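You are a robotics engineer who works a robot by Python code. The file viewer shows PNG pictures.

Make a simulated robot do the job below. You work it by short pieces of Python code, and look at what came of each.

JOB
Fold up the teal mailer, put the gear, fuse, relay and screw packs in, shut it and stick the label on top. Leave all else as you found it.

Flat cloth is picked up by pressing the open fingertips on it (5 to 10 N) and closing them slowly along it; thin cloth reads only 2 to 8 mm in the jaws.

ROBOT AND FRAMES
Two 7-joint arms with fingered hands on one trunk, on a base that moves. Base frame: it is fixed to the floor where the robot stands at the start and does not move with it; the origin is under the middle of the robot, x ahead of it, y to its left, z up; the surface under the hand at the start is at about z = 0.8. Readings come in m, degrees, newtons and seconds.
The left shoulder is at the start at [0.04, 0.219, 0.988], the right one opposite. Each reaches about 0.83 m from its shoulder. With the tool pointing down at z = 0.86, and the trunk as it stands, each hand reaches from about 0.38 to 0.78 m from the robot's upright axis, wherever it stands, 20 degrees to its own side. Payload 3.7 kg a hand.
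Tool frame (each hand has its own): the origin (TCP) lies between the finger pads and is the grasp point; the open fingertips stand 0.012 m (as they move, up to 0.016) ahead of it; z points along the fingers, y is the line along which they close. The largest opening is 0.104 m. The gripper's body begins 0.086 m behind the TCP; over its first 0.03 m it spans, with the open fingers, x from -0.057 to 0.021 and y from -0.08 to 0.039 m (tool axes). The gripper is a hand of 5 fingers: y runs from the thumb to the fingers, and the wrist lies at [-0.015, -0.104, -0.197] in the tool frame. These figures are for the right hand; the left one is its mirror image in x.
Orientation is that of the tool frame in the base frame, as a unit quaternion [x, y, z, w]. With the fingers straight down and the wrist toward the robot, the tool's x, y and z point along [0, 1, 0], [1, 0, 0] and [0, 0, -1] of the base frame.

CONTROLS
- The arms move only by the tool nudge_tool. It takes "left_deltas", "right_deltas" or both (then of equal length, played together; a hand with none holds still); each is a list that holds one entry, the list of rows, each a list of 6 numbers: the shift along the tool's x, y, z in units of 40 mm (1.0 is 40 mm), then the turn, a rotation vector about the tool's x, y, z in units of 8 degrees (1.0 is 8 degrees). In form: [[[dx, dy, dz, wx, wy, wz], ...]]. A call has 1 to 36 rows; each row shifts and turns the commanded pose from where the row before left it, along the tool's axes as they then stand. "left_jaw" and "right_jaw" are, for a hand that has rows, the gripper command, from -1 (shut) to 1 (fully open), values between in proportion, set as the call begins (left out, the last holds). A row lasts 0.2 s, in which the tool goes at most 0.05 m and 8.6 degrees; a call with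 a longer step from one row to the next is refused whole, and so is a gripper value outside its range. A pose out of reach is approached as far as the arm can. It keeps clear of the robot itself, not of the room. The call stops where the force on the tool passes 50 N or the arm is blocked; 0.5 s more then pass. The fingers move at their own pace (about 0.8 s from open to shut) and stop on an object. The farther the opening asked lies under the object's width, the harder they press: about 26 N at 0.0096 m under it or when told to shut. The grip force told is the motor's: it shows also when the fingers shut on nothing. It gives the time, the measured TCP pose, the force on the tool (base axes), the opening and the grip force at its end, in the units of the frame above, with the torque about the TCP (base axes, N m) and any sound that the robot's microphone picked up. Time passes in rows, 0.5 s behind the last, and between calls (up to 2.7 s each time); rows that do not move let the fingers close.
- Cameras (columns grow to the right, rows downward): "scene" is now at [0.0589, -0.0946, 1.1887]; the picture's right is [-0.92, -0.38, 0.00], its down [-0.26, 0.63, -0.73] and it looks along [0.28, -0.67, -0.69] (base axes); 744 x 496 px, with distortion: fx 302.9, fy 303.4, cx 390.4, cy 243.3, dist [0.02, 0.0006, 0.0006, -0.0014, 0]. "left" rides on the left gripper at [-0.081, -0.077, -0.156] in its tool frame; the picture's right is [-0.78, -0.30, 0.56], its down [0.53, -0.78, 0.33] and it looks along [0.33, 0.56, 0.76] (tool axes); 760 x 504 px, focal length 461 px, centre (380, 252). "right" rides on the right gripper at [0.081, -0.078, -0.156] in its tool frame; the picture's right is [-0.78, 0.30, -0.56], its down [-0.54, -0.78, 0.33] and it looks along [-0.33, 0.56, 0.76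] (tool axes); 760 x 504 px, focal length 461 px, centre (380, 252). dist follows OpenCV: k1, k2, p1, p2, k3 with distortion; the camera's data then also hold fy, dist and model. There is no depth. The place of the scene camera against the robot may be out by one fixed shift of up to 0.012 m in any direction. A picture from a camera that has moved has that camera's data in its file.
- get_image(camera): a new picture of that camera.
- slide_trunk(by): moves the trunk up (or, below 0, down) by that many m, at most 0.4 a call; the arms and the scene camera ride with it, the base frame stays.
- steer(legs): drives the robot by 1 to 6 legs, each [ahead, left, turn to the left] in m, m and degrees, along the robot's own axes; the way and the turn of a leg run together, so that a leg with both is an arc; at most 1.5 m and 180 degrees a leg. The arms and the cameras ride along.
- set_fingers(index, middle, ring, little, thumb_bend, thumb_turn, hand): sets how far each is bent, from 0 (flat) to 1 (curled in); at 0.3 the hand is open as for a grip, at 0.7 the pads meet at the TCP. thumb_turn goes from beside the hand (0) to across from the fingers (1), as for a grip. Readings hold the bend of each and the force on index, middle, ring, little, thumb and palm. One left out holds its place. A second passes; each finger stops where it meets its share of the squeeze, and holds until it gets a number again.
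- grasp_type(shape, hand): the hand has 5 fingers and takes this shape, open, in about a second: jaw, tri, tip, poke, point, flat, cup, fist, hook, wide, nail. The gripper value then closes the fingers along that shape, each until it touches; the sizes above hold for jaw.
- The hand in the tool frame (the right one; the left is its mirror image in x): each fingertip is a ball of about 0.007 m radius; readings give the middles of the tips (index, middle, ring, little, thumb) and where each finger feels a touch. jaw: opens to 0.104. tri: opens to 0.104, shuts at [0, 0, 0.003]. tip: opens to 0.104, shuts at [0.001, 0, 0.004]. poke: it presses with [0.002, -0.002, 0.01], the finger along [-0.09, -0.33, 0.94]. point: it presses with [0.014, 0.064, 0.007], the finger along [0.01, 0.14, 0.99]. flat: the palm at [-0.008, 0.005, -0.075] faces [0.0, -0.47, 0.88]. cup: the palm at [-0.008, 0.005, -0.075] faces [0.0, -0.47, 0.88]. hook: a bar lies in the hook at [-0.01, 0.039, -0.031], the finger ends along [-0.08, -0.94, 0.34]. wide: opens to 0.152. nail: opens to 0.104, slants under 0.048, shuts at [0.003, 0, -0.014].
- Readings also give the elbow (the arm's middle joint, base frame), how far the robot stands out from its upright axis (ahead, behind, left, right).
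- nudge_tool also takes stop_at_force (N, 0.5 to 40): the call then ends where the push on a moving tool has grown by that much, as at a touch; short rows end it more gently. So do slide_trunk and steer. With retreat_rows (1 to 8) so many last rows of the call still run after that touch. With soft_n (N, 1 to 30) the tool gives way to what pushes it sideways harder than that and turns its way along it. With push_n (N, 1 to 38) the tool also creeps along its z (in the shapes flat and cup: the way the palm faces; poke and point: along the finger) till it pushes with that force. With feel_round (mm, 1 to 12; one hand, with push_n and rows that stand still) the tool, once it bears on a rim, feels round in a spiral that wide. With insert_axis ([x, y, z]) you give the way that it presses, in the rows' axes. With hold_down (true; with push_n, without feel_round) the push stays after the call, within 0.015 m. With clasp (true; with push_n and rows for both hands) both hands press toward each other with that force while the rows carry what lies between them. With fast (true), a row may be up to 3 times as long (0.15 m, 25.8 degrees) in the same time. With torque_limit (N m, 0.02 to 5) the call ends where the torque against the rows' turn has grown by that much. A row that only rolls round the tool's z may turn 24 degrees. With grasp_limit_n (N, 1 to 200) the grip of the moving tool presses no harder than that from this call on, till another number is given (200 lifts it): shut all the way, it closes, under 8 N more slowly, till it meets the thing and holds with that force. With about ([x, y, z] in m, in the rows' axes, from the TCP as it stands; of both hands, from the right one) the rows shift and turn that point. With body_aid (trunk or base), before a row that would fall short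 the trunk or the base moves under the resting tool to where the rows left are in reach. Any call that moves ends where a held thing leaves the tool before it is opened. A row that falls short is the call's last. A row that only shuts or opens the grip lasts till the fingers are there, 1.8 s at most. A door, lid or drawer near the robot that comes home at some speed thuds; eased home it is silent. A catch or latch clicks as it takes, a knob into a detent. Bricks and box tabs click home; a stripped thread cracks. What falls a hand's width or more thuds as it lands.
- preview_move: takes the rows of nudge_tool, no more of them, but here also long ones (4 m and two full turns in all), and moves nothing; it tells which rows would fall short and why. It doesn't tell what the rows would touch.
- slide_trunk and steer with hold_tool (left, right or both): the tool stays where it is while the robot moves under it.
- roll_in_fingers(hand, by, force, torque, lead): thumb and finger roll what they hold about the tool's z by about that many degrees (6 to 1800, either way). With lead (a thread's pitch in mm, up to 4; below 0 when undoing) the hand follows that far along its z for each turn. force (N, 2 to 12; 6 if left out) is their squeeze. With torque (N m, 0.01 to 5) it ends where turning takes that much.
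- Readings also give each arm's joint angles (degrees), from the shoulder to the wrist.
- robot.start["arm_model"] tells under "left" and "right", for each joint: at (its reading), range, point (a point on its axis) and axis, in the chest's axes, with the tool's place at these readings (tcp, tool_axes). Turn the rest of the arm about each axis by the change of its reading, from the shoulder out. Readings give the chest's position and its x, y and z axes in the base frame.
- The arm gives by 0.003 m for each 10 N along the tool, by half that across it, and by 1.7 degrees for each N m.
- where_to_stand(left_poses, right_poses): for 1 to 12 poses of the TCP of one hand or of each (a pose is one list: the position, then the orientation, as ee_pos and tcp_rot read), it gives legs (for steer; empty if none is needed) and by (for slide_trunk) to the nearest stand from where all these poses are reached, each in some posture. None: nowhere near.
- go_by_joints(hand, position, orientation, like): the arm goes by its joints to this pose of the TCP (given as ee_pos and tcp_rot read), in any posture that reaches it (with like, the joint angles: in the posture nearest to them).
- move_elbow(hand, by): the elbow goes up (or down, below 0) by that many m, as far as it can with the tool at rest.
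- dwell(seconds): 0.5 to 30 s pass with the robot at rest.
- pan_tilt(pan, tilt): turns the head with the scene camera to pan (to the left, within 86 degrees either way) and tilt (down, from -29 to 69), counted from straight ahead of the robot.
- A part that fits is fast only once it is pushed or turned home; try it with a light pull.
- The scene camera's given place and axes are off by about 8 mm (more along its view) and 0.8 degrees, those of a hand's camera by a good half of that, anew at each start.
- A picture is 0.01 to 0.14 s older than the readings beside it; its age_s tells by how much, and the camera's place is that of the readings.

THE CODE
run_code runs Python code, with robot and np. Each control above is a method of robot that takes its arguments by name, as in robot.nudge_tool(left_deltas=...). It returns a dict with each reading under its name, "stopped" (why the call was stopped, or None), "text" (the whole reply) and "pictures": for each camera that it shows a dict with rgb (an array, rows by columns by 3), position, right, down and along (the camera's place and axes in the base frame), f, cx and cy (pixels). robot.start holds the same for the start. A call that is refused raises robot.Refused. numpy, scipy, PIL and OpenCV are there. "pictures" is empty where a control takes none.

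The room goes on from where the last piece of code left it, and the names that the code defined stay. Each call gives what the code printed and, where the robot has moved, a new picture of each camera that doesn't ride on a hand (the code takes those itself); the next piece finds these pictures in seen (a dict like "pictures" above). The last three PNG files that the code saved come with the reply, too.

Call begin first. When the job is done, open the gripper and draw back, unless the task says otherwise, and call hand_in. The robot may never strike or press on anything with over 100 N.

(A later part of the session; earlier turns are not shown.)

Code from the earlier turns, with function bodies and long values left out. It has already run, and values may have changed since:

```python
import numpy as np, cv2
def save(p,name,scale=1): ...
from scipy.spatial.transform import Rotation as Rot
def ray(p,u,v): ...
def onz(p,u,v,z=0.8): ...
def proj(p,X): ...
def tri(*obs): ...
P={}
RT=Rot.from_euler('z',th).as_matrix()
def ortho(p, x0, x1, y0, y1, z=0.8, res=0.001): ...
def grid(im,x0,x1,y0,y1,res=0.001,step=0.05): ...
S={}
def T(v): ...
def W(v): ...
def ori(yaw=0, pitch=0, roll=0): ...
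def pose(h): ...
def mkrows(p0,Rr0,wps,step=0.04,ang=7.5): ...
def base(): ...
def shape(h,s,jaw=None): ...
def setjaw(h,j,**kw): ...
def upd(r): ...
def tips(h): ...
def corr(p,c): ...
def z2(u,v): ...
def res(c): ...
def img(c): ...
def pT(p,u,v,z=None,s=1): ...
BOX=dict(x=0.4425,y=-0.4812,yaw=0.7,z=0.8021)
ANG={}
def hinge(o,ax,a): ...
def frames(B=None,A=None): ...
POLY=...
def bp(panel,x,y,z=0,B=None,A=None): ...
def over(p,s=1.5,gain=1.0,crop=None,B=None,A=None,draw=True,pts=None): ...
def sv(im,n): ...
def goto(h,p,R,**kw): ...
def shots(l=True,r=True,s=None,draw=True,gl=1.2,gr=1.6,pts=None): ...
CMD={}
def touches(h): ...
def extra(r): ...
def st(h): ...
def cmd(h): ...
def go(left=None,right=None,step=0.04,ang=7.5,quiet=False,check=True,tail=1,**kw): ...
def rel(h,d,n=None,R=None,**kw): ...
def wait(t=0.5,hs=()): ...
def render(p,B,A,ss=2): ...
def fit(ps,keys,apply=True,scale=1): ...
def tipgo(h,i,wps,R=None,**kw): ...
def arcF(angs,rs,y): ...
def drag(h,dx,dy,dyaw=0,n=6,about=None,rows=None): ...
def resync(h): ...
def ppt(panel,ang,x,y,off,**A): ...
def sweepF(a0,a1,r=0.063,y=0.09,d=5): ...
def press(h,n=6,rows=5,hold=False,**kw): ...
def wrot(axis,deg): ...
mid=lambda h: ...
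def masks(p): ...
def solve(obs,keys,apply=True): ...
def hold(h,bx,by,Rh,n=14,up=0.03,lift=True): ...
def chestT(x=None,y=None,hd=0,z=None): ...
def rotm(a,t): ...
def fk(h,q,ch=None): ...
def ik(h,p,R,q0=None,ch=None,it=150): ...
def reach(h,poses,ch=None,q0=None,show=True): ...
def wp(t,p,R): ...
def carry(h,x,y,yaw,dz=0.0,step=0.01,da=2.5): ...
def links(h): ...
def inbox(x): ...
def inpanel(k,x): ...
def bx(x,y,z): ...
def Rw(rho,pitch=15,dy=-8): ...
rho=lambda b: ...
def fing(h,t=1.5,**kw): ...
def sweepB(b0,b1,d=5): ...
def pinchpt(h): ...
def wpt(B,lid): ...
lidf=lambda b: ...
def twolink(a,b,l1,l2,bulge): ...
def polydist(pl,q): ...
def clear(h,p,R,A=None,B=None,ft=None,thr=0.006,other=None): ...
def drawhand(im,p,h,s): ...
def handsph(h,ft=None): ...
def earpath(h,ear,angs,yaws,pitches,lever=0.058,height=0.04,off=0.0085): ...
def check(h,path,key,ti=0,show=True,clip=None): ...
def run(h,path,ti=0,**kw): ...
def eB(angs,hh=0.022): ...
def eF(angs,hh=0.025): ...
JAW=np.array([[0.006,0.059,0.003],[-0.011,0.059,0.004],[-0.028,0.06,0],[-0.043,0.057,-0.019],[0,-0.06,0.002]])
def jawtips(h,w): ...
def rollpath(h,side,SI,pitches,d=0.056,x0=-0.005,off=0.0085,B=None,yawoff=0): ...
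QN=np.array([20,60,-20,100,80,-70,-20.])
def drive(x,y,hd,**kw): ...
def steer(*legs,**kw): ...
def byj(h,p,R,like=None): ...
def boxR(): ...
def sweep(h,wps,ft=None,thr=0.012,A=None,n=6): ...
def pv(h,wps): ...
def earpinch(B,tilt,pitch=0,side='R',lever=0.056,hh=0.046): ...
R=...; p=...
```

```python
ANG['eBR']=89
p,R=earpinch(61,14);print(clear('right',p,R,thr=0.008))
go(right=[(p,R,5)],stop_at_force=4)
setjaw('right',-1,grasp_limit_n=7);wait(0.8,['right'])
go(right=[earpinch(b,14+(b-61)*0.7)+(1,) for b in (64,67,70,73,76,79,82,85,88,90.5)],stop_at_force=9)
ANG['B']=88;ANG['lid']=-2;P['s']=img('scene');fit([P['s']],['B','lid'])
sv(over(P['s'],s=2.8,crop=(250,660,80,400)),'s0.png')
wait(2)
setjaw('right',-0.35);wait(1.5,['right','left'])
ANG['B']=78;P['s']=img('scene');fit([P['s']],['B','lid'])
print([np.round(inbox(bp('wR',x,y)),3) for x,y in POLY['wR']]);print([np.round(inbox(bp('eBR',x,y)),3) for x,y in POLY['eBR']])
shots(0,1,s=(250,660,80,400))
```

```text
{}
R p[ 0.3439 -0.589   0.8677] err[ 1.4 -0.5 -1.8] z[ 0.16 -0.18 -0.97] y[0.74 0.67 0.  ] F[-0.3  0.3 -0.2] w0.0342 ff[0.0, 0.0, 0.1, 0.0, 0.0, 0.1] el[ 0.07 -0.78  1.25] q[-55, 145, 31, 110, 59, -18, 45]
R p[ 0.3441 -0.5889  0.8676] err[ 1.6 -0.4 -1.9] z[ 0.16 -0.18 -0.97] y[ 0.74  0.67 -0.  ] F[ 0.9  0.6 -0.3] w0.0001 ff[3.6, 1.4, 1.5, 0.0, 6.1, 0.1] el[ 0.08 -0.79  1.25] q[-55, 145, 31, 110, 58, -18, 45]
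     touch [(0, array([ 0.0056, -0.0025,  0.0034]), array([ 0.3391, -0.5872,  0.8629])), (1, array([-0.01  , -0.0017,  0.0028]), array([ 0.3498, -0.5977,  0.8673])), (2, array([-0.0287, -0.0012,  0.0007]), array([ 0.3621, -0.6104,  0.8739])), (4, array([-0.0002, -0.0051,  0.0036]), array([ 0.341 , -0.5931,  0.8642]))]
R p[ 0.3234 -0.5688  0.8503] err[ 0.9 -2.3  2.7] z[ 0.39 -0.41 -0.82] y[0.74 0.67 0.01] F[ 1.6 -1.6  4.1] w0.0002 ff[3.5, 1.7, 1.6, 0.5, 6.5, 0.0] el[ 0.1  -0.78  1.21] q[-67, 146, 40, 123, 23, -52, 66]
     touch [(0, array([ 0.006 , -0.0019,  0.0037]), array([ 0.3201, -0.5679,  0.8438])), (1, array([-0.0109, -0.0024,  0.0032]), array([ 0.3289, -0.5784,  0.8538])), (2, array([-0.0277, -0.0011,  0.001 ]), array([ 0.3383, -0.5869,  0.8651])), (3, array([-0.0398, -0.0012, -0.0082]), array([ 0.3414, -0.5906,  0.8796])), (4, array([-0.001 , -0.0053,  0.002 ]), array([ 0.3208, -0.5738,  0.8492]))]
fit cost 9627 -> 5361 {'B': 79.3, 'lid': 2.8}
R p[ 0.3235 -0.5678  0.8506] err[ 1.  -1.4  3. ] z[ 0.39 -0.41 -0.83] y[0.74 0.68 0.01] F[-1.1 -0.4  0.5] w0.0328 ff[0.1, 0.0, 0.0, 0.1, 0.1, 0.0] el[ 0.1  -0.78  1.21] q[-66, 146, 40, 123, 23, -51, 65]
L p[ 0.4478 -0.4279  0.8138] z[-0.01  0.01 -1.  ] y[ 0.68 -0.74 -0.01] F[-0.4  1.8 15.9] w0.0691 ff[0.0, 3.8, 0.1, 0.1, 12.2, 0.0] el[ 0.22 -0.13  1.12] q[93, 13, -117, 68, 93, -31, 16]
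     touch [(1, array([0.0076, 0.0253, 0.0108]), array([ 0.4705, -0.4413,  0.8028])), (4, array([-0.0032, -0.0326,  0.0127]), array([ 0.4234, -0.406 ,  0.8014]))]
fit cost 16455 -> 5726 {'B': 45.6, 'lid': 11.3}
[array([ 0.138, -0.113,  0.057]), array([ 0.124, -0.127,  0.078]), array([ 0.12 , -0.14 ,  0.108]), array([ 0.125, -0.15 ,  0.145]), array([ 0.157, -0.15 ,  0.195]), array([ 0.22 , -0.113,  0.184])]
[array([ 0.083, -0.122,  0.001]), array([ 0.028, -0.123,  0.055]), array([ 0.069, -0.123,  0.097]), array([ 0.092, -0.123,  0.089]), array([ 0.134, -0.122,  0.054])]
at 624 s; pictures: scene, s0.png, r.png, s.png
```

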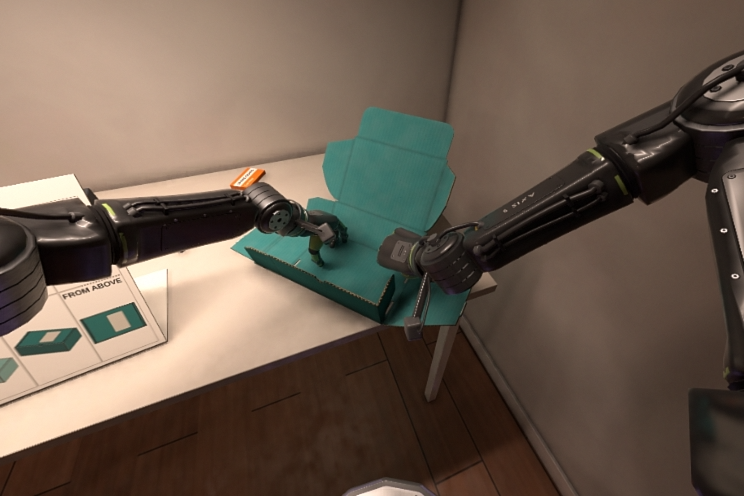

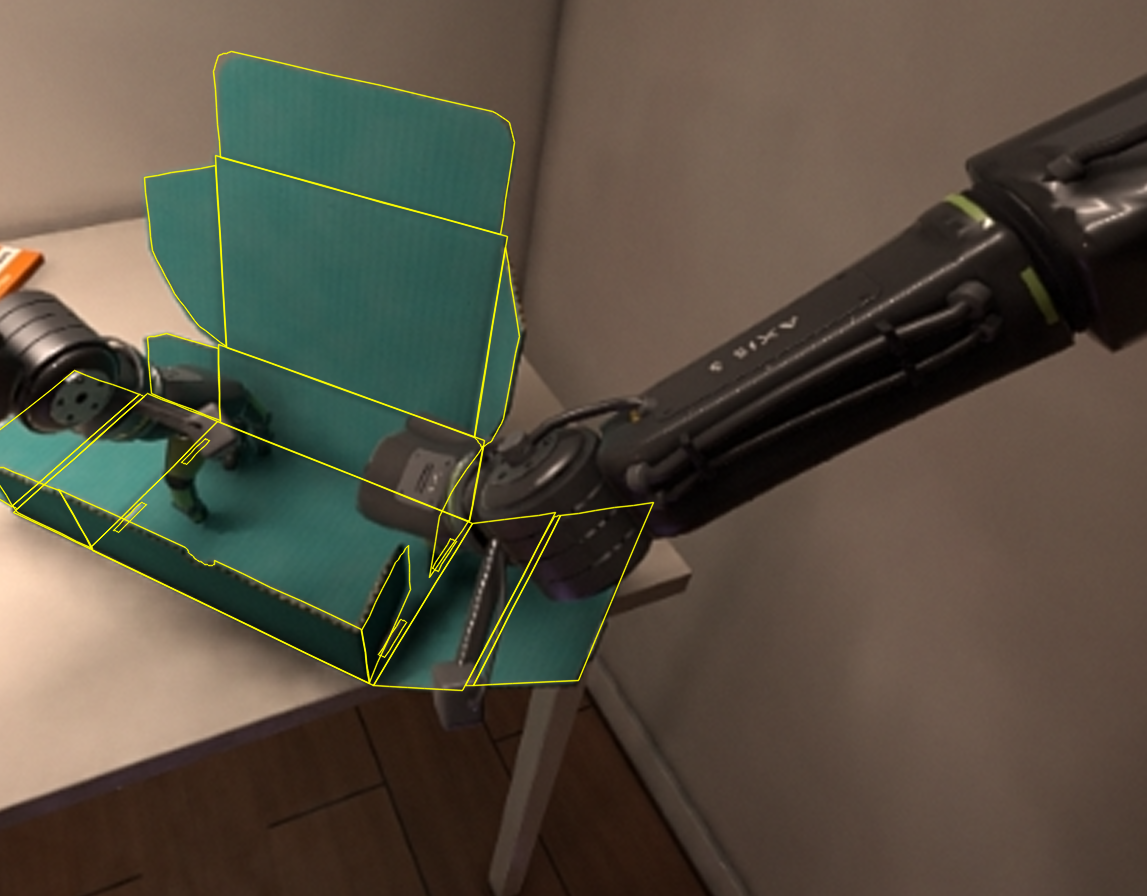

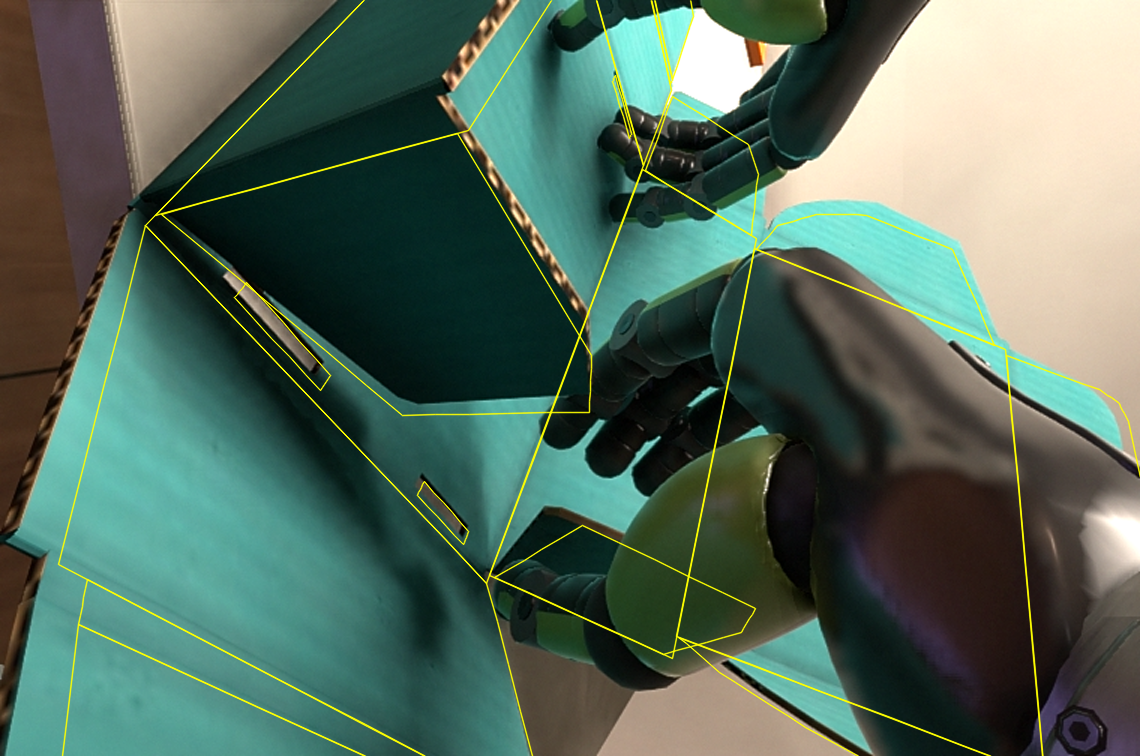

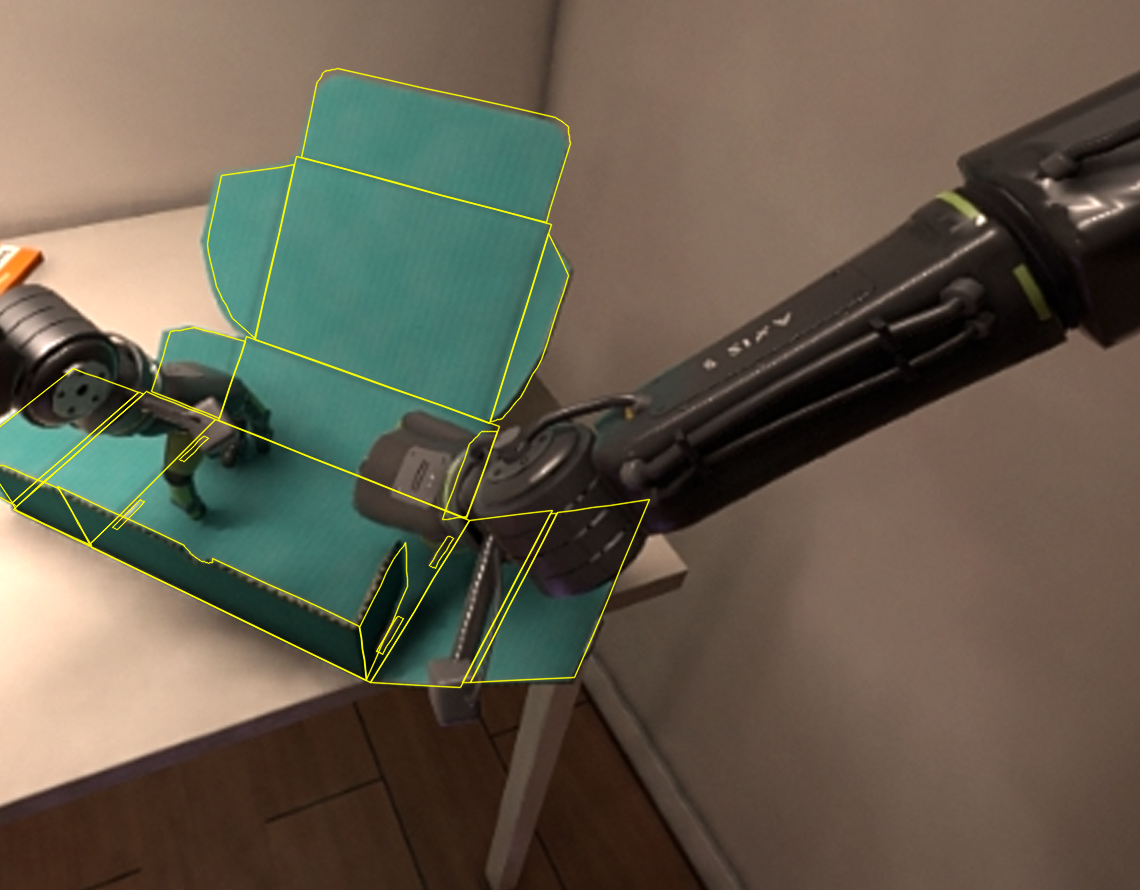

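```python
ANG.update(B=60,lid=-9);fit([P['s']],['B','lid'])
def eblpose(a,B=87,roll=-28,pitch=0,hh=0.040,lever=0.054):
    p=ppt('eBL',a,0.082+hh,0.122+lever,0,B=B)
    R=boxR()@wrot('y',90-B)@ori(a,pitch,roll)
    return p+R[:,1]*0.003,R
far=(np.array([0,-2,0.]),np.eye(3))
for roll in (-25,-35):
  for ch in (chestT(),chestT(-0.10,-0.37,-20,1.10),chestT(-0.06,-0.36,-12,1.10)):
    q=np.array([93,13,-117,68,93,-31,16.]);print('roll',roll,ch[0])
    for a in (0,30,60,90,110,128):
        p,R=eblpose(a,roll=roll);q,e,pts=ik('left',p,R,q,ch)
        c=clear('left',p,R,{'B':87,'lid':-2,'eBL':a},ft=jawtips('left',0.002),thr=0.008,other=far)
        print('  ',a,'%.3f'%e,np.round(q).astype(int),np.round(pts[3],2),np.round(pts[5],2),{k:v for k,v in c.items() if not k.endswith('eBL')})
```

```text
fit cost 5763 -> 5631 {'B': 58.7, 'lid': -8.4}
roll -25 [-0.1552 -0.3677  1.1159]
   0 0.076 [ 81   2 -87  15 124 -57 -32] [ 0.21 -0.21  1.07] [ 0.5  -0.26  1.02] {}
   30 0.001 [ 81  -3 -94   8 119 -48  -5] [ 0.21 -0.22  1.07] [ 0.49 -0.28  1.02] {}
   60 0.054 [  82  -12 -109    4  103  -45   42] [ 0.2  -0.26  1.07] [ 0.48 -0.35  1.03] {}
   90 0.060 [ 81 -21 -90   4  52 -61  92] [ 0.18 -0.31  1.07] [ 0.44 -0.44  1.03] {}
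   110 0.067 [ 81 -21 -90   4  50 -70 109] [ 0.18 -0.31  1.07] [ 0.44 -0.44  1.03] {'cam/lid': 0, 'cam/tuck': 5}
   128 0.089 [ 81 -21 -90   4  51 -79 123] [ 0.18 -0.31  1.07] [ 0.44 -0.44  1.03] {'cam/lid': -15, 'cam/tuck': -6}
roll -25 [-0.1  -0.37  1.1 ]
   0 0.000 [ 83  27 -94  37 128 -57 -23] [ 0.33 -0.15  1.06] [ 0.59 -0.28  1.02] {}
   30 0.000 [ 101   40 -124   78   98  -26   48] [ 0.31 -0.08  1.14] [ 0.5  -0.28  1.02] {}
   60 0.000 [ 107   37 -130   96   53  -46  122] [ 0.31 -0.09  1.16] [ 0.42 -0.33  1.02] {}
   90 0.000 [ 104   26 -125   97   58  -75  151] [ 0.32 -0.16  1.16] [ 0.37 -0.41  1.02] {}
   110 0.000 [ 101   16 -121   87   68  -89  164] [ 0.32 -0.21  1.15] [ 0.37 -0.47  1.02] {'cam/lid': 0, 'cam/tuck': 5}
   128 0.000 [  92    9 -110   72   68 -105  170] [ 0.32 -0.25  1.1 ] [ 0.38 -0.53  1.02] {'cam/lid': -15, 'cam/tuck': -6}
roll -25 [-0.06 -0.36  1.1 ]
   0 0.000 [ 84  19 -95  41 126 -54 -18] [ 0.34 -0.13  1.06] [ 0.59 -0.28  1.02] {}
   30 0.000 [ 103   29 -127   80   95  -23   56] [ 0.33 -0.07  1.15] [ 0.5  -0.28  1.02] {}
   60 0.000 [ 107   25 -129   97   53  -46  127] [ 0.33 -0.09  1.18] [ 0.42 -0.33  1.02] {}
   90 0.000 [ 105   13 -124   96   61  -75  154] [ 0.33 -0.16  1.17] [ 0.37 -0.41  1.02] {}
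   110 0.000 [ 102    3 -121   85   71  -89  166] [ 0.33 -0.21  1.15] [ 0.37 -0.47  1.02] {'cam/lid': 0, 'cam/tuck': 5}
   128 0.000 [  90   -3 -107   69   66 -107  170] [ 0.33 -0.25  1.09] [ 0.38 -0.53  1.02] {'cam/lid': -15, 'cam/tuck': -6}
roll -35 [-0.1552 -0.3677  1.1159]
   0 0.091 [ 80   4 -86  17 130 -59 -30] [ 0.21 -0.2   1.06] [ 0.5  -0.24  1.01] {}
   30 0.006 [ 79  -1 -90   8 128 -48 -10] [ 0.21 -0.2   1.06] [ 0.5  -0.25  1.  ] {}
   60 0.065 [  80   -8 -104    4  112  -39   34] [ 0.2  -0.24  1.06] [ 0.48 -0.31  1.01] {}
   90 0.083 [ 79 -21 -90   4  49 -54 100] [ 0.17 -0.31  1.06] [ 0.43 -0.44  1.01] {}
   110 0.083 [ 79 -21 -90   4  45 -63 117] [ 0.17 -0.31  1.06] [ 0.43 -0.44  1.01] {}
   128 0.102 [ 79 -21 -85   4  40 -73 130] [ 0.17 -0.31  1.06] [ 0.43 -0.44  1.01] {'cam/lid': -4, 'cam/tuck': 2}
roll -35 [-0.1  -0.37  1.1 ]
   0 0.000 [ 80  16 -87   9 136 -72 -34] [ 0.32 -0.21  1.05] [ 0.61 -0.26  1.  ] {}
   30 0.000 [  93   45 -115   76  110  -24   34] [ 0.31 -0.06  1.11] [ 0.5  -0.25  1.  ] {}
   60 0.000 [ 100   45 -122   99   41  -43  128] [ 0.3  -0.05  1.13] [ 0.41 -0.3   1.01] {}
   90 0.000 [  96   33 -116  103   41  -79  157] [ 0.32 -0.12  1.12] [ 0.35 -0.39  1.  ] {}
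   110 0.000 [  91   22 -110   94   49  -97  170] [ 0.33 -0.18  1.1 ] [ 0.34 -0.46  1.  ] {}
   128 0.011 [  80   12  -94   77   44 -113  170] [ 0.32 -0.24  1.04] [ 0.36 -0.52  1.  ] {'cam/lid': -4, 'cam/tuck': 2}
roll -35 [-0.06 -0.36  1.1 ]
   0 0.000 [ 80  14 -89  26 133 -64 -26] [ 0.34 -0.16  1.05] [ 0.61 -0.26  1.  ] {}
   30 0.000 [  96   34 -120   78  107  -20   42] [ 0.32 -0.05  1.12] [ 0.5  -0.25  1.  ] {}
   60 0.000 [ 100   33 -122  100   40  -44  134] [ 0.32 -0.05  1.14] [ 0.41 -0.3   1.01] {}
   90 0.000 [  96   21 -116  102   44  -80  160] [ 0.34 -0.12  1.13] [ 0.35 -0.39  1.  ] {}
   110 0.000 [  89   10 -107   92   48 -100  170] [ 0.34 -0.18  1.09] [ 0.34 -0.46  1.  ] {}
   128 0.016 [  80    0  -96   73   45 -113  170] [ 0.33 -0.24  1.05] [ 0.37 -0.52  1.  ] {'cam/lid': -4, 'cam/tuck': 2}
at 624 s; pictures: none, as the robot has not moved
```

```python
SI=[(28,0),(50,17),(70,17),(88,20),(90,45),(90,70),(90,90),(90,120),(90,150),(90,175)]
pit=[66,62,52,40,25,12,3,0,-3,-6]
rp=rollpath('right','R',SI,pit,d=0.052,x0=-0.008)
for ch in (chestT(-0.10,-0.37,-30,1.12),chestT(-0.12,-0.37,-35,1.14)):
    print(ch[0]);q=np.array([83,27,-94,37,128,-57,-23.])
    for a in (0,30,60,90,105):
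        p,R=eblpose(a,roll=-30);q,e,pts=ik('left',p,R,q,ch);print('  L',a,'%.3f'%e,np.round(q).astype(int),np.round(pts[3],2),np.round(pts[5],2))
    pL,RL=eblpose(100,B=91,roll=-30);q=QN
    for p,R,A in rp[::-1]:
        ft=JAW if A['IR']<100 else jawtips('right',0.05)
        P_=p-R@ft[1];q,e,pts=ik('right',P_,R,q,ch)
        c=clear('right',P_,R,dict(A,B=90,lid=-5,wR=10),ft=ft,other=(pL,RL),thr=0.003)
        print('  R',A,'%.3f'%e,np.round(q).astype(int),np.round(pts[3],2),{k:v for k,v in c.items() if not k.endswith('/IR')})
```

```text
[-0.1  -0.37  1.12]
  L 0 0.000 [ 79  46 -92  50 132 -53 -21] [ 0.35 -0.13  1.07] [ 0.6  -0.27  1.01]
  L 30 0.000 [  97   59 -121   86   90  -23   52] [ 0.33 -0.06  1.13] [ 0.5  -0.26  1.01]
  L 60 0.000 [  94   60 -115  106   39  -52  123] [ 0.33 -0.05  1.12] [ 0.41 -0.31  1.02]
  L 90 0.000 [  90   47 -111  109   40  -86  154] [ 0.35 -0.12  1.11] [ 0.36 -0.4   1.01]
  L 105 0.000 [  88   38 -108  103   47  -98  166] [ 0.36 -0.17  1.11] [ 0.35 -0.45  1.01]
  R {'SR': 90, 'IR': 175} 0.000 [ 49  14 -53 103  55 -87  -6] [ 0.   -0.75  0.93] {'f0/eFR': 2, 'f1/eFR': 0}
  R {'SR': 90, 'IR': 150} 0.000 [ 49  12 -52 102  55 -85  -6] [ 0.01 -0.75  0.93] {}
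  R {'SR': 90, 'IR': 120} 0.000 [ 51  11 -51 102  56 -84  -6] [ 0.02 -0.74  0.93] {'th/SR': 3}
  R {'SR': 90, 'IR': 90} 0.000 [ 49  15 -47 108  59 -85  -5] [ 0.   -0.76  0.93] {}
  R {'SR': 90, 'IR': 70} 0.000 [ 44  19 -43 113  61 -77  -8] [-0.03 -0.77  0.91] {}
  R {'SR': 90, 'IR': 45} 0.000 [ 34  25 -36 118  65 -65 -16] [-0.08 -0.77  0.89] {}
  R {'SR': 88, 'IR': 20} 0.000 [ 21  29 -29 118  79 -50 -34] [-0.15 -0.76  0.86] {}
  R {'SR': 70, 'IR': 17} 0.000 [  8  31 -20 115 102 -46 -62] [-0.2  -0.74  0.85] {}
  R {'SR': 50, 'IR': 17} 0.000 [ -2  25 -10 107 120 -55 -85] [-0.23 -0.7   0.83] {}
  R {'SR': 28, 'IR': 0} 0.000 [  -6   23   -5   94  128  -67 -100] [-0.24 -0.68  0.83] {}
[-0.12 -0.37  1.14]
  L 0 0.000 [ 75  50 -90  45 134 -54 -26] [ 0.34 -0.14  1.08] [ 0.6  -0.27  1.01]
  L 30 0.000 [  93   65 -119   84   93  -21   46] [ 0.32 -0.07  1.14] [ 0.5  -0.26  1.01]
  L 60 0.000 [  90   67 -113  104   36  -49  122] [ 0.32 -0.06  1.13] [ 0.41 -0.31  1.02]
  L 90 0.000 [  86   54 -109  108   37  -84  153] [ 0.34 -0.13  1.12] [ 0.36 -0.4   1.01]
  L 105 0.000 [  84   45 -106  102   43  -97  165] [ 0.35 -0.17  1.11] [ 0.35 -0.45  1.01]
  R {'SR': 90, 'IR': 175} 0.000 [ 50   7 -56  92  55 -83 -13] [-0.02 -0.73  0.95] {'f0/eFR': 2, 'f1/eFR': 0}
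  R {'SR': 90, 'IR': 150} 0.000 [ 50   5 -55  91  54 -81 -13] [-0.01 -0.72  0.95] {}
  R {'SR': 90, 'IR': 120} 0.000 [ 52   3 -54  91  55 -80 -12] [-0.   -0.72  0.95] {'th/SR': 3}
  R {'SR': 90, 'IR': 90} 0.000 [ 51   8 -50  98  58 -81 -12] [-0.02 -0.74  0.95] {}
  R {'SR': 90, 'IR': 70} 0.000 [ 45  12 -46 103  60 -75 -15] [-0.05 -0.75  0.93] {}
  R {'SR': 90, 'IR': 45} 0.000 [ 37  17 -40 108  66 -64 -23] [-0.1  -0.75  0.9 ] {}
  R {'SR': 88, 'IR': 20} 0.000 [ 25  21 -34 108  80 -51 -42] [-0.16 -0.74  0.88] {}
  R {'SR': 70, 'IR': 17} 0.000 [ 14  23 -25 105 101 -50 -66] [-0.21 -0.72  0.86] {}
  R {'SR': 50, 'IR': 17} 0.000 [  6  20 -17  97 117 -58 -87] [-0.23 -0.68  0.85] {}
  R {'SR': 28, 'IR': 0} 0.000 [   3   18  -12   84  125  -70 -101] [-0.24 -0.67  0.84] {}
at 624 s; pictures: none, as the robot has not moved
```

```python
p,R=cmd('right')
wps=[(p-R[:,2]*0.07,R),(np.array([0.27,-0.56,1.0]),ori(42,5))]
print(sweep('right',wps,thr=0.005));go(right=wps)
steer((0,0,-24.5),(0.05,0.025,0),hold_tool='left')
st('left');st('right')
r=upd(robot.pan_tilt(pan=8,tilt=45))
P['s']=img('scene');fit([P['s']],['x','y','yaw','B']);shots(0,0,s=(150,600,60,400))
```

```text
{}
R p[ 0.2703 -0.5625  0.9995] err[ 0.3 -2.5 -0.5] z[ 0.07  0.06 -1.  ] y[0.74 0.66 0.09] F[ 0.  -0.1 -0.4] w0.0328 ff[0.1, 0.1, 0.1, 0.1, 0.1, 0.0] el[-0.02 -0.85  1.25] q[-42, 125, 46, 121, 104, -34, 10]
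base [-0.0983 -0.37  ] -29.7 chest z 1.1168 [0.596, 0.372, 0.541, 0.548]
L p[ 0.4454 -0.4291  0.8136] z[-0.01  0.01 -1.  ] y[ 0.67 -0.74 -0.01] F[-0.2  0.8 17.1] w0.0688 ff[0.1, 3.9, 0.0, 0.0, 13.8, 0.0] el[ 0.34 -0.09  1.15] q[102, 53, -127, 109, 52, -37, 60]
     touch [(1, array([0.008 , 0.0252, 0.011 ]), array([ 0.4682, -0.4422,  0.8024])), (4, array([-0.0016, -0.0331,  0.0115]), array([ 0.4219, -0.4056,  0.8024]))]
R p[ 0.2046 -0.7236  0.9995] z[ 0.08  0.03 -1.  ] y[0.95 0.29 0.09] F[0.2 0.1 0.2] w0.0328 ff[0.0, 0.1, 0.1, 0.1, 0.0, 0.0] el[-0.18 -0.87  1.25] q[-42, 125, 46, 121, 104, -34, 10]
fit cost 5961 -> 5838 {'x': 0.3951, 'y': -0.4657, 'yaw': -47.9, 'B': 58.9}
at 632 s; pictures: scene, s.png
```

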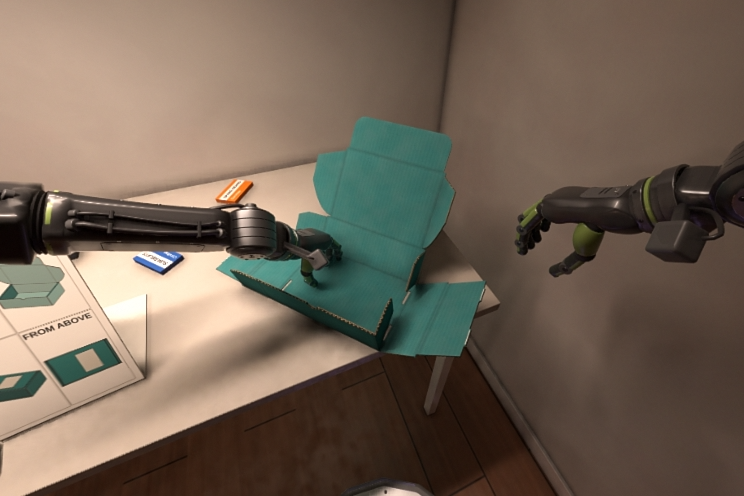

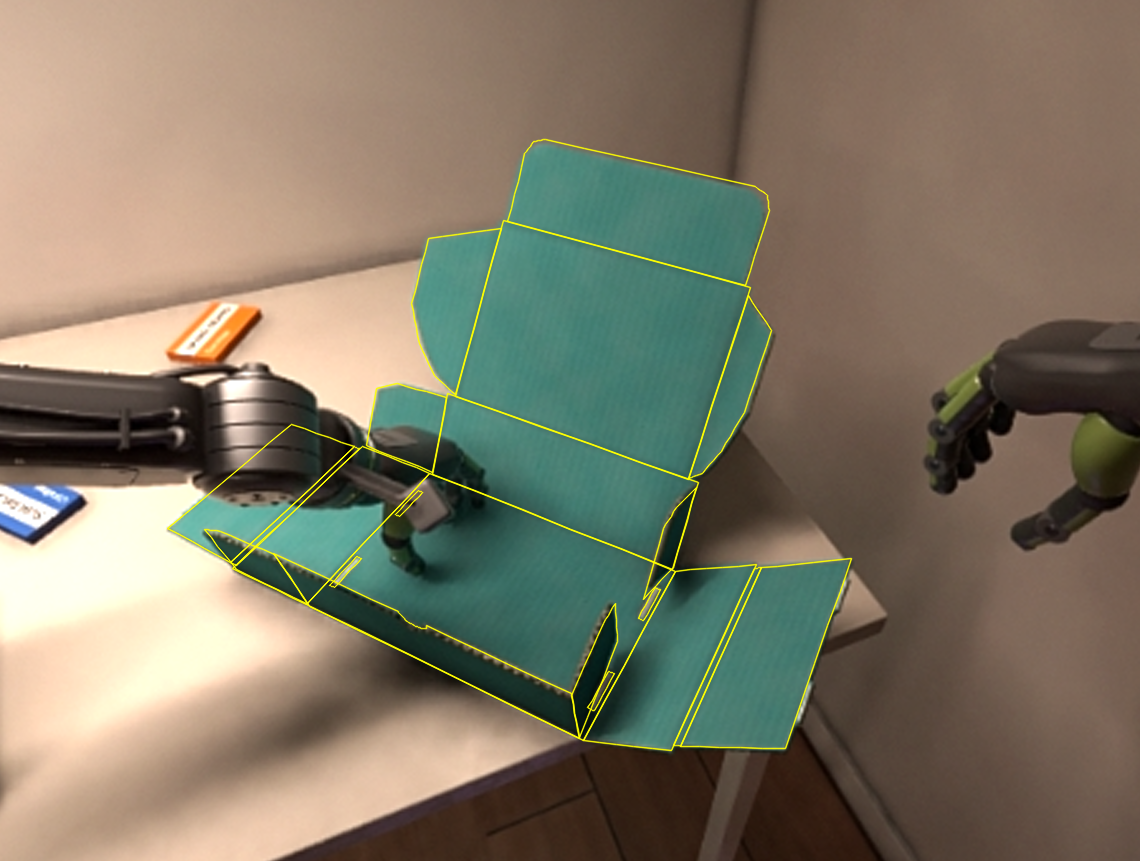

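```python
def jpath(h,q1,n=8,thr=0.04):
    q0=np.array(S[h+'_joint angles'])
    for t in np.linspace(0,1,n):
        o=fk(h,q0+(q1-q0)*t);print('  ',np.round(o[0],3),np.round(o[2][3],2),np.round(o[2][5],2),clear(h,o[0],o[1],thr=thr))
pt_,Rt_=np.array([0.17,-0.66,0.99]),ori(30,10)
for seed in ([30,45,-20,125,80,-80,0.],[10,70,0,125,90,-60,0.]):
    q1,e,pts=ik('right',pt_,Rt_,np.array(seed));print(np.round(q1),e,pts[3]);jpath('right',q1)
```

```text
[ 45.  43. -22. 132.  80. -87.   5.] 8.658441751078741e-06 [-0.123  -0.8518  0.9639]
   [ 0.206 -0.721  1.   ] [-0.18 -0.87  1.25] [ 0.09 -0.77  1.19] {}
   [ 0.162 -0.79   1.01 ] [-0.24 -0.87  1.23] [ 0.04 -0.81  1.2 ] {}
   [ 0.122 -0.825  1.005] [-0.29 -0.87  1.18] [ 0.   -0.84  1.19] {}
   [ 0.1   -0.83   0.989] [-0.31 -0.86  1.12] [-0.02 -0.85  1.17] {}
   [ 0.101 -0.81   0.973] [-0.3  -0.86  1.06] [-0.02 -0.85  1.15] {}
   [ 0.12  -0.771  0.965] [-0.26 -0.86  1.01] [-0.   -0.83  1.14] {}
   [ 0.147 -0.719  0.972] [-0.2  -0.86  0.97] [ 0.03 -0.79  1.15] {}
   [ 0.17 -0.66  0.99] [-0.12 -0.85  0.96] [ 0.06 -0.74  1.17] {}
[ 49.  50. -29. 132.  82. -80.   6.] 6.383248944494976e-05 [-0.141  -0.8687  0.9929]
   [ 0.206 -0.721  1.   ] [-0.18 -0.87  1.25] [ 0.09 -0.77  1.19] {}
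   [ 0.164 -0.788  1.011] [-0.24 -0.87  1.23] [ 0.05 -0.81  1.2 ] {}
   [ 0.126 -0.823  1.007] [-0.29 -0.86  1.19] [ 0.   -0.84  1.19] {}
   [ 0.105 -0.828  0.993] [-0.31 -0.86  1.14] [-0.02 -0.85  1.18] {}
   [ 0.107 -0.808  0.978] [-0.3  -0.86  1.08] [-0.02 -0.84  1.16] {}
   [ 0.125 -0.769  0.971] [-0.27 -0.87  1.03] [-0.   -0.83  1.15] {}
   [ 0.149 -0.717  0.976] [-0.21 -0.87  1.  ] [ 0.03 -0.79  1.15] {}
   [ 0.17 -0.66  0.99] [-0.14 -0.87  0.99] [ 0.06 -0.74  1.17] {}
at 632 s; pictures: none, as the robot has not moved
```

```python
q1,e,pts=ik('right',pt_,Rt_,np.array([30,45,-20,125,80,-80,0.]))
byj('right',pt_,Rt_,q1)
p,R=earpinch(59,14)
wps=[(p-R[:,2]*0.09,R),(p-R[:,2]*0.04,R)]
w=sweep('right',wps);print(w)
if not w: go(right=wps)
shots(0,1,s=(150,600,60,400))
```

```text
>> ['stopped (left hand): the held thing left the tool; the commanded pose is now the measured one']
R p[ 0.2046 -0.7236  0.9996] err[ 34.6 -63.6   9.6] z[ 0.08  0.03 -1.  ] y[0.95 0.29 0.09] F[ 0.2  0.1 -0.1] w0.0328 ff[0.0, 0.0, 0.0, 0.0, 0.0, 0.0] el[-0.18 -0.87  1.25] q[-42, 125, 46, 121, 104, -34, 10]
{}
PREVIEW: right hand would fall short: row 4, 5, 6, 7 (row 4: joint 1, 2 at its end (1 is at the shoulder); short by 0.02 m and 2.0 degrees; another posture of the arm reaches the last pose; with body_aid the robot looks for a place from which the rows are in reach)
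right fingertips at the last pose, as now bent (base frame): [[0.113, -0.772, 0.896], [0.115, -0.788, 0.9], [0.119, -0.803, 0.907], [0.123, -0.814, 0.922], [0.065, -0.782, 0.902]]
Traceback (most recent call last):
  File "code112", line 7, in <module>
    if not w: go(right=wps)
              ~~^^^^^^^^^^^
  File "code16", line 40, in go
    print('PREVIEW:',pv['text']); raise Exception('unreachable')
                                  ^^^^^^^^^^^^^^^^^^^^^^^^^^^^^^
Exception: unreachable
at 633 s; pictures: scene
```

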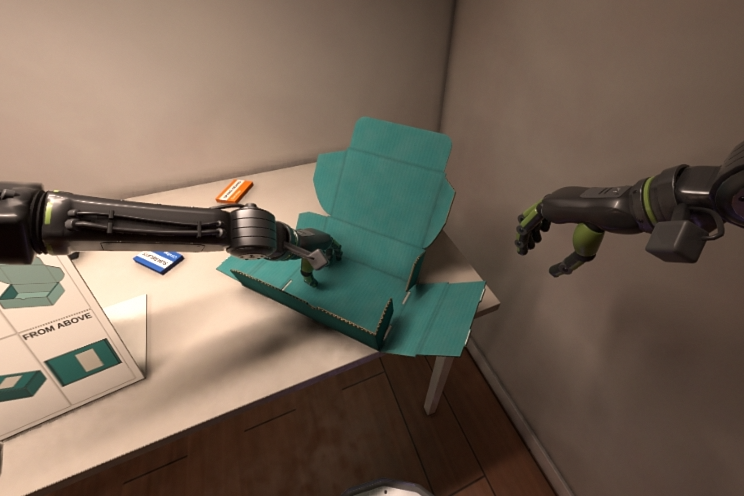

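```python
def byj(h,p,R,like=None):
    kw={} if like is None else {'like':[float(x) for x in like]}
    r=upd(robot.go_by_joints(hand=h,position=[float(x) for x in W(p)],orientation=[float(x) for x in Rot.from_matrix(RT@R).as_quat()],**kw));extra(r)
    if r['stopped']: CMD.clear()
    else: CMD[h]=(np.array(p,float),R)
    st(h);return r
CMD.clear();wait(0.5,['left','right'])
r=byj('right',pt_,Rt_,q1);st('left');base()
```

```text
L p[ 0.4461 -0.4289  0.8142] z[-0.    0.01 -1.  ] y[ 0.68 -0.74 -0.01] F[-0.4 -0.5 -0.2] w0.0669 ff[0.0, 0.6, 0.0, 0.1, 0.0, 0.0] el[ 0.34 -0.09  1.15] q[102, 53, -126, 110, 52, -38, 61]
     touch [(1, array([0.0065, 0.0269, 0.0122]), array([ 0.4691, -0.4442,  0.8018]))]
R p[ 0.2045 -0.7235  0.9996] z[ 0.08  0.03 -1.  ] y[0.95 0.29 0.09] F[ 0.7 -0.8  0.3] w0.0328 ff[0.1, 0.0, 0.1, 0.1, 0.0, 0.0] el[-0.18 -0.87  1.25] q[-42, 125, 46, 121, 104, -34, 10]
R p[ 0.1696 -0.6614  0.9887] err[-0.4 -1.4 -1.3] z[ 0.15  0.09 -0.99] y[0.85 0.49 0.17] F[ 0.1 -0.5 -0.5] w0.0328 ff[0.0, 0.0, 0.0, 0.1, 0.0, 0.0] el[-0.14 -0.87  1.  ] q[51, 50, -30, 132, 83, -80, 7]
L p[ 0.4461 -0.4289  0.8141] z[-0.    0.01 -1.  ] y[ 0.68 -0.74 -0.01] F[-0.2 -1.5  1.4] w0.0669 ff[0.0, 0.6, 0.1, 0.0, 0.0, 0.0] el[ 0.34 -0.09  1.15] q[103, 53, -127, 110, 52, -37, 61]
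     touch [(1, array([0.0066, 0.0276, 0.0119]), array([ 0.4696, -0.4447,  0.802 ]))]
base [-0.0986 -0.37  ] -29.7 chest z 1.1151 [0.596, 0.372, 0.541, 0.533]
at 638 s; pictures: scene
```

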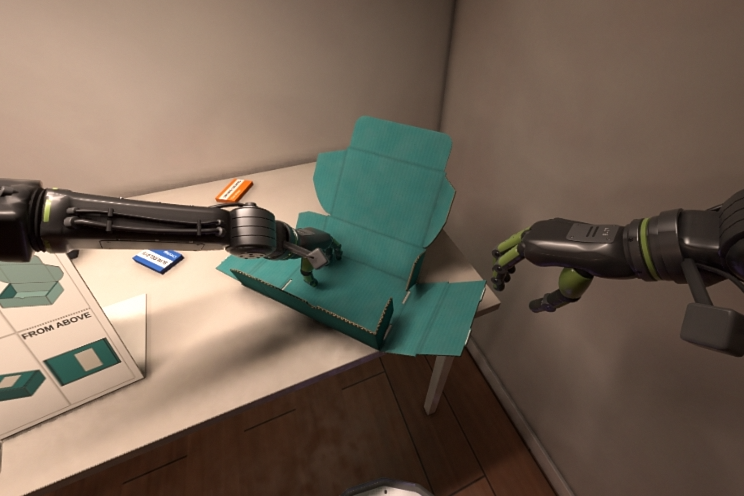

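```python
press('left',14,5)
p,R=earpinch(59,14)
wps=[(p-R[:,2]*0.09,R),(p-R[:,2]*0.04,R)]
w=sweep('right',wps);print(w)
go(right=wps)
go(right=[(p,R,4)],stop_at_force=4)
setjaw('right',-1,grasp_limit_n=14);wait(0.8,['right'])
go(right=[earpinch(b,14+(b-59)*0.9)+(1,) for b in (62,65,68,71,74,77,80,83,86,88)],stop_at_force=12)
ANG['B']=85;ANG['lid']=-3;P['s']=img('scene');fit([P['s']],['B'])
shots(1,1,s=(150,600,60,400))
```

```text
L p[ 0.4467 -0.4293  0.8147] z[-0.    0.01 -1.  ] y[ 0.68 -0.74 -0.01] F[-0.2  2.  12.5] w0.0682 ff[0.0, 3.4, 0.0, 0.1, 9.1, 0.0] el[ 0.34 -0.09  1.15] q[103, 53, -127, 109, 53, -37, 61]
     touch [(1, array([0.0082, 0.0264, 0.0114]), array([ 0.4706, -0.4431,  0.8032])), (4, array([-0.0026, -0.0322,  0.0122]), array([ 0.423 , -0.4072,  0.8027]))]
{}
R p[ 0.3376 -0.5828  0.9068] err[-0.6 -1.  -2.4] z[ 0.16 -0.18 -0.97] y[ 0.74  0.67 -0.  ] F[-0.7  0.   0.8] w0.0328 ff[0.0, 0.0, 0.0, 0.1, 0.1, 0.0] el[ 0.02 -0.79  0.98] q[63, 19, -58, 102, 56, -78, -7]
R p[ 0.3446 -0.5888  0.8694] err[-0.1  0.1 -1. ] z[ 0.16 -0.18 -0.97] y[ 0.74  0.67 -0.  ] F[ 0.2 -0.  -1. ] w0.0328 ff[0.0, 0.0, 0.0, 0.0, 0.0, 0.0] el[ 0.02 -0.79  0.97] q[59, 19, -60, 100, 54, -73, -10]
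R p[ 0.3433 -0.5881  0.8697] err[-1.4  0.8 -0.7] z[ 0.16 -0.18 -0.97] y[ 0.74  0.67 -0.  ] F[ 1.7 -0.4  0.4] w0.0003 ff[7.2, 1.6, 3.0, 0.1, 11.3, 0.0] el[ 0.01 -0.79  0.97] q[59, 19, -60, 100, 54, -73, -10]
     touch [(0, array([ 0.0071, -0.0013,  0.0034]), array([ 0.3383, -0.5845,  0.8647])), (1, array([-0.0103, -0.0014,  0.0031]), array([ 0.3495, -0.597 ,  0.8692])), (2, array([-0.0268, -0.0011,  0.0015]), array([ 0.3603, -0.6084,  0.8747])), (4, array([ 0.0006, -0.0039,  0.0032]), array([ 0.3406, -0.5909,  0.8665]))]
R p[ 0.3231 -0.5658  0.8524] err[-1.5  0.8  2.4] z[ 0.44 -0.48 -0.76] y[0.74 0.67 0.  ] F[ 1.8 -1.7  2.7] w0.0001 ff[7.7, 1.4, 2.8, 0.0, 11.9, 0.0] el[-0.   -0.78  0.94] q[53, 19, -73, 116, 17, -75, 0]
     touch [(0, array([ 0.0061, -0.0019,  0.0041]), array([ 0.3203, -0.5656,  0.8453])), (1, array([-0.0098, -0.0015,  0.0034]), array([ 0.3284, -0.574 ,  0.8562])), (2, array([-0.0275, -0.0011, -0.0001]), array([ 0.3362, -0.5821,  0.8703])), (4, array([-0.0002, -0.0042,  0.0029]), array([ 0.3213, -0.5701,  0.8503]))]
fit cost 7396 -> 6561 {'B': 83.2}
at 648 s; pictures: scene, l.png, r.png, s.png
```

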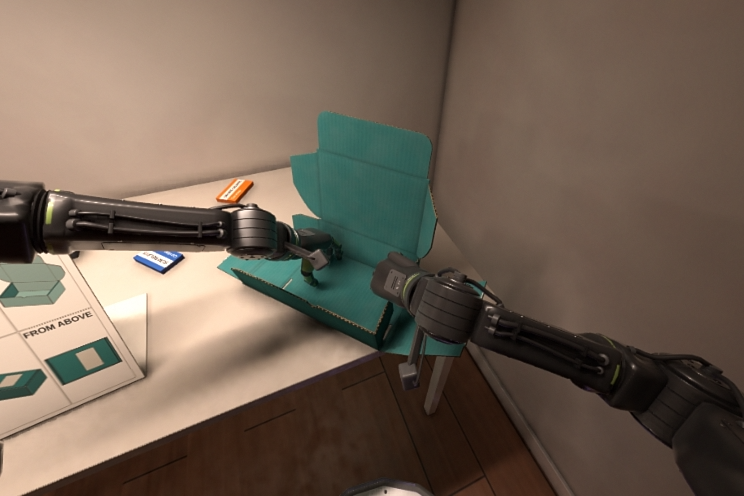

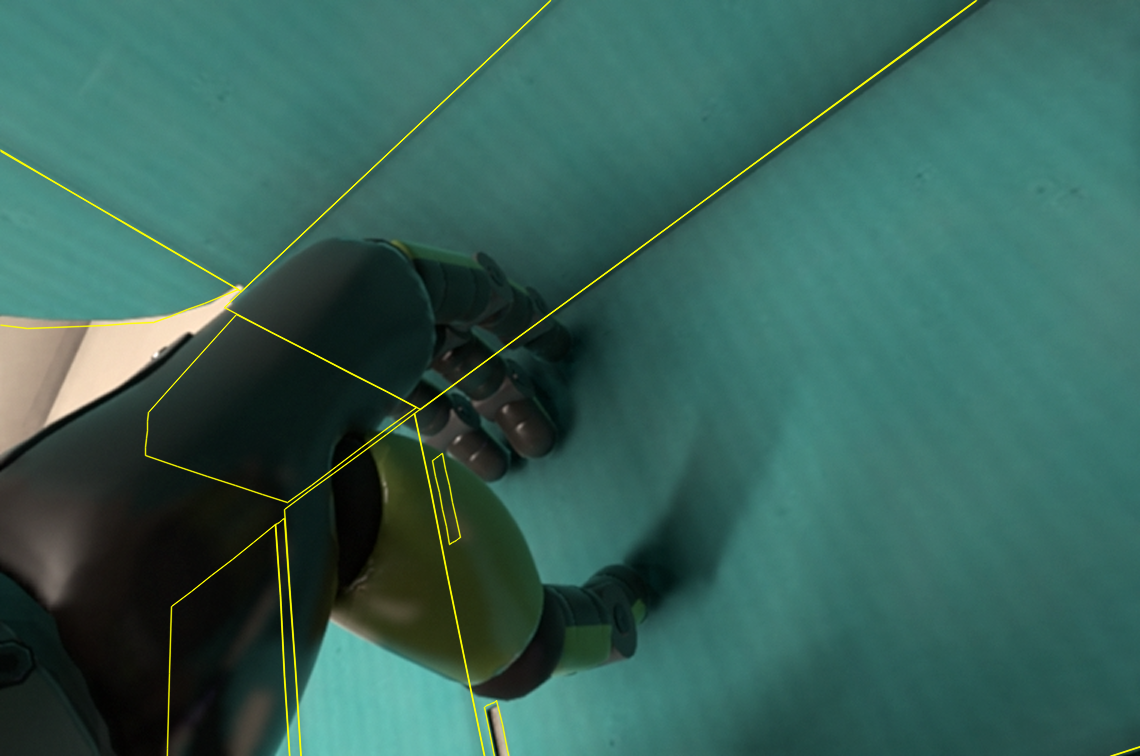

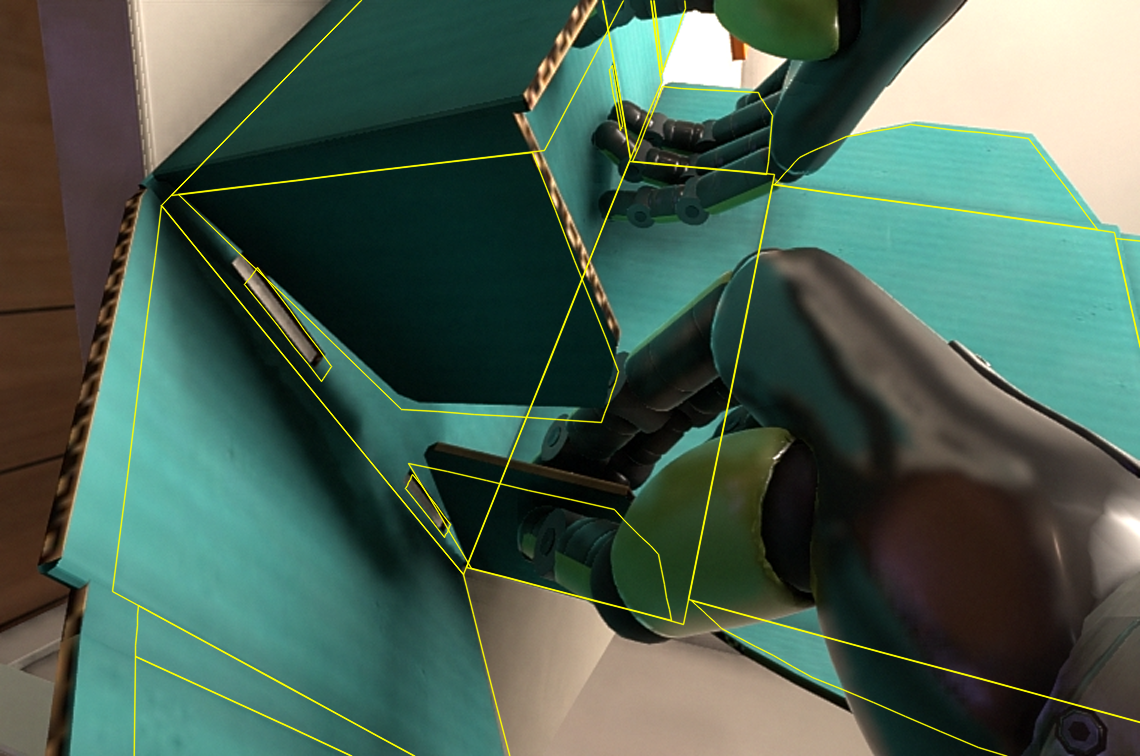

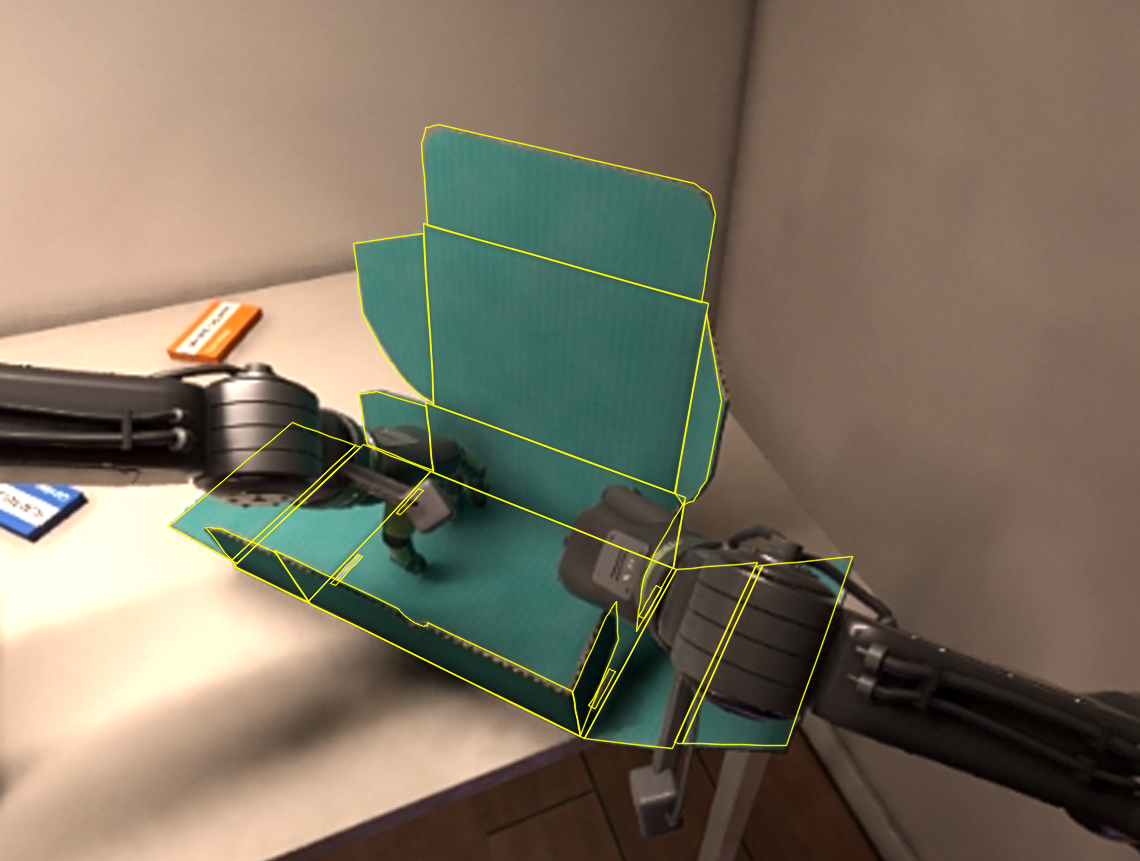

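```python
def lift(h,dz,n=3):
    for i in range(3):
        z0=pose(h)[0][2];r=rel(h,[0,0,dz],n,quiet=True)
        if not r['stopped']: break
        dz-=pose(h)[0][2]-z0
    resync(h);st(h)
lift('left',0.015)
rel('left',[-0.012,0.012,0.085],3)
shape('left','jaw',-0.3)
st('right')
P['s']=img('scene');fit([P['s']],['x','y','yaw','B'])
p,R=eblpose(0,B=ANG['B'],roll=-30)
wps=[(bx(0.0,0.16,0.12),ori(BOX['yaw'],0,-15)),(bx(0.04,0.235,0.125),R),(p-R[:,2]*0.065,R)]
w=sweep('left',wps);print(w)
if not w: go(left=wps)
shots(1,0,s=(150,600,60,400))
```

```text
>> ['stopped in row 4 (left hand): the held thing left the tool; the commanded pose is now the measured one']
L p[ 0.4466 -0.4314  0.8291] z[-0.    0.01 -1.  ] y[ 0.68 -0.74 -0.01] F[-0.1  0.1  0.8] w0.0669 ff[0.1, 0.1, 0.0, 0.1, 0.0, 0.0] el[ 0.34 -0.08  1.15] q[101, 54, -122, 110, 54, -40, 58]
L p[ 0.4337 -0.4186  0.9124] err[-0.9  0.8 -1.7] z[-0.    0.01 -1.  ] y[ 0.68 -0.74 -0.01] F[0.9 0.  0. ] w0.0669 ff[0.0, 0.0, 0.1, 0.0, 0.0, 0.0] el[ 0.32 -0.05  1.18] q[112, 59, -120, 117, 68, -49, 49]
R p[ 0.3246 -0.5646  0.8512] err[0.  2.1 1.2] z[ 0.43 -0.48 -0.77] y[0.74 0.67 0.  ] F[ 0.4 -0.   1.4] w0.0001 ff[8.2, 0.8, 2.9, 0.0, 11.7, 0.1] el[-0.   -0.78  0.94] q[53, 19, -73, 115, 16, -75, 0]
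     touch [(0, array([0.0058, 0.0001, 0.004 ]), array([ 0.3234, -0.5631,  0.8444])), (1, array([-0.0114, -0.0003,  0.0032]), array([ 0.3316, -0.5728,  0.8561])), (2, array([-0.0275, -0.0019,  0.0003]), array([ 0.3374, -0.5816,  0.8687])), (4, array([ 0.    , -0.0024,  0.0028]), array([ 0.324 , -0.5675,  0.8491]))]
fit cost 6792 -> 5451 {'x': 0.3959, 'y': -0.4678, 'yaw': -49.5, 'B': 84.5}
{}
L p[ 0.6157 -0.4034  0.8983] err[0.  0.8 0.6] z[-0.43 -0.26 -0.86] y[ 0.65 -0.75 -0.1 ] F[-0.3  0.5  0.2] w0.0375 ff[0.1, 0.0, 0.1, 0.0, 0.1, 0.0] el[ 0.36 -0.18  1.11] q[88, 36, -100, 28, 140, -69, -28]
at 657 s; pictures: scene, l.png, s.png
```

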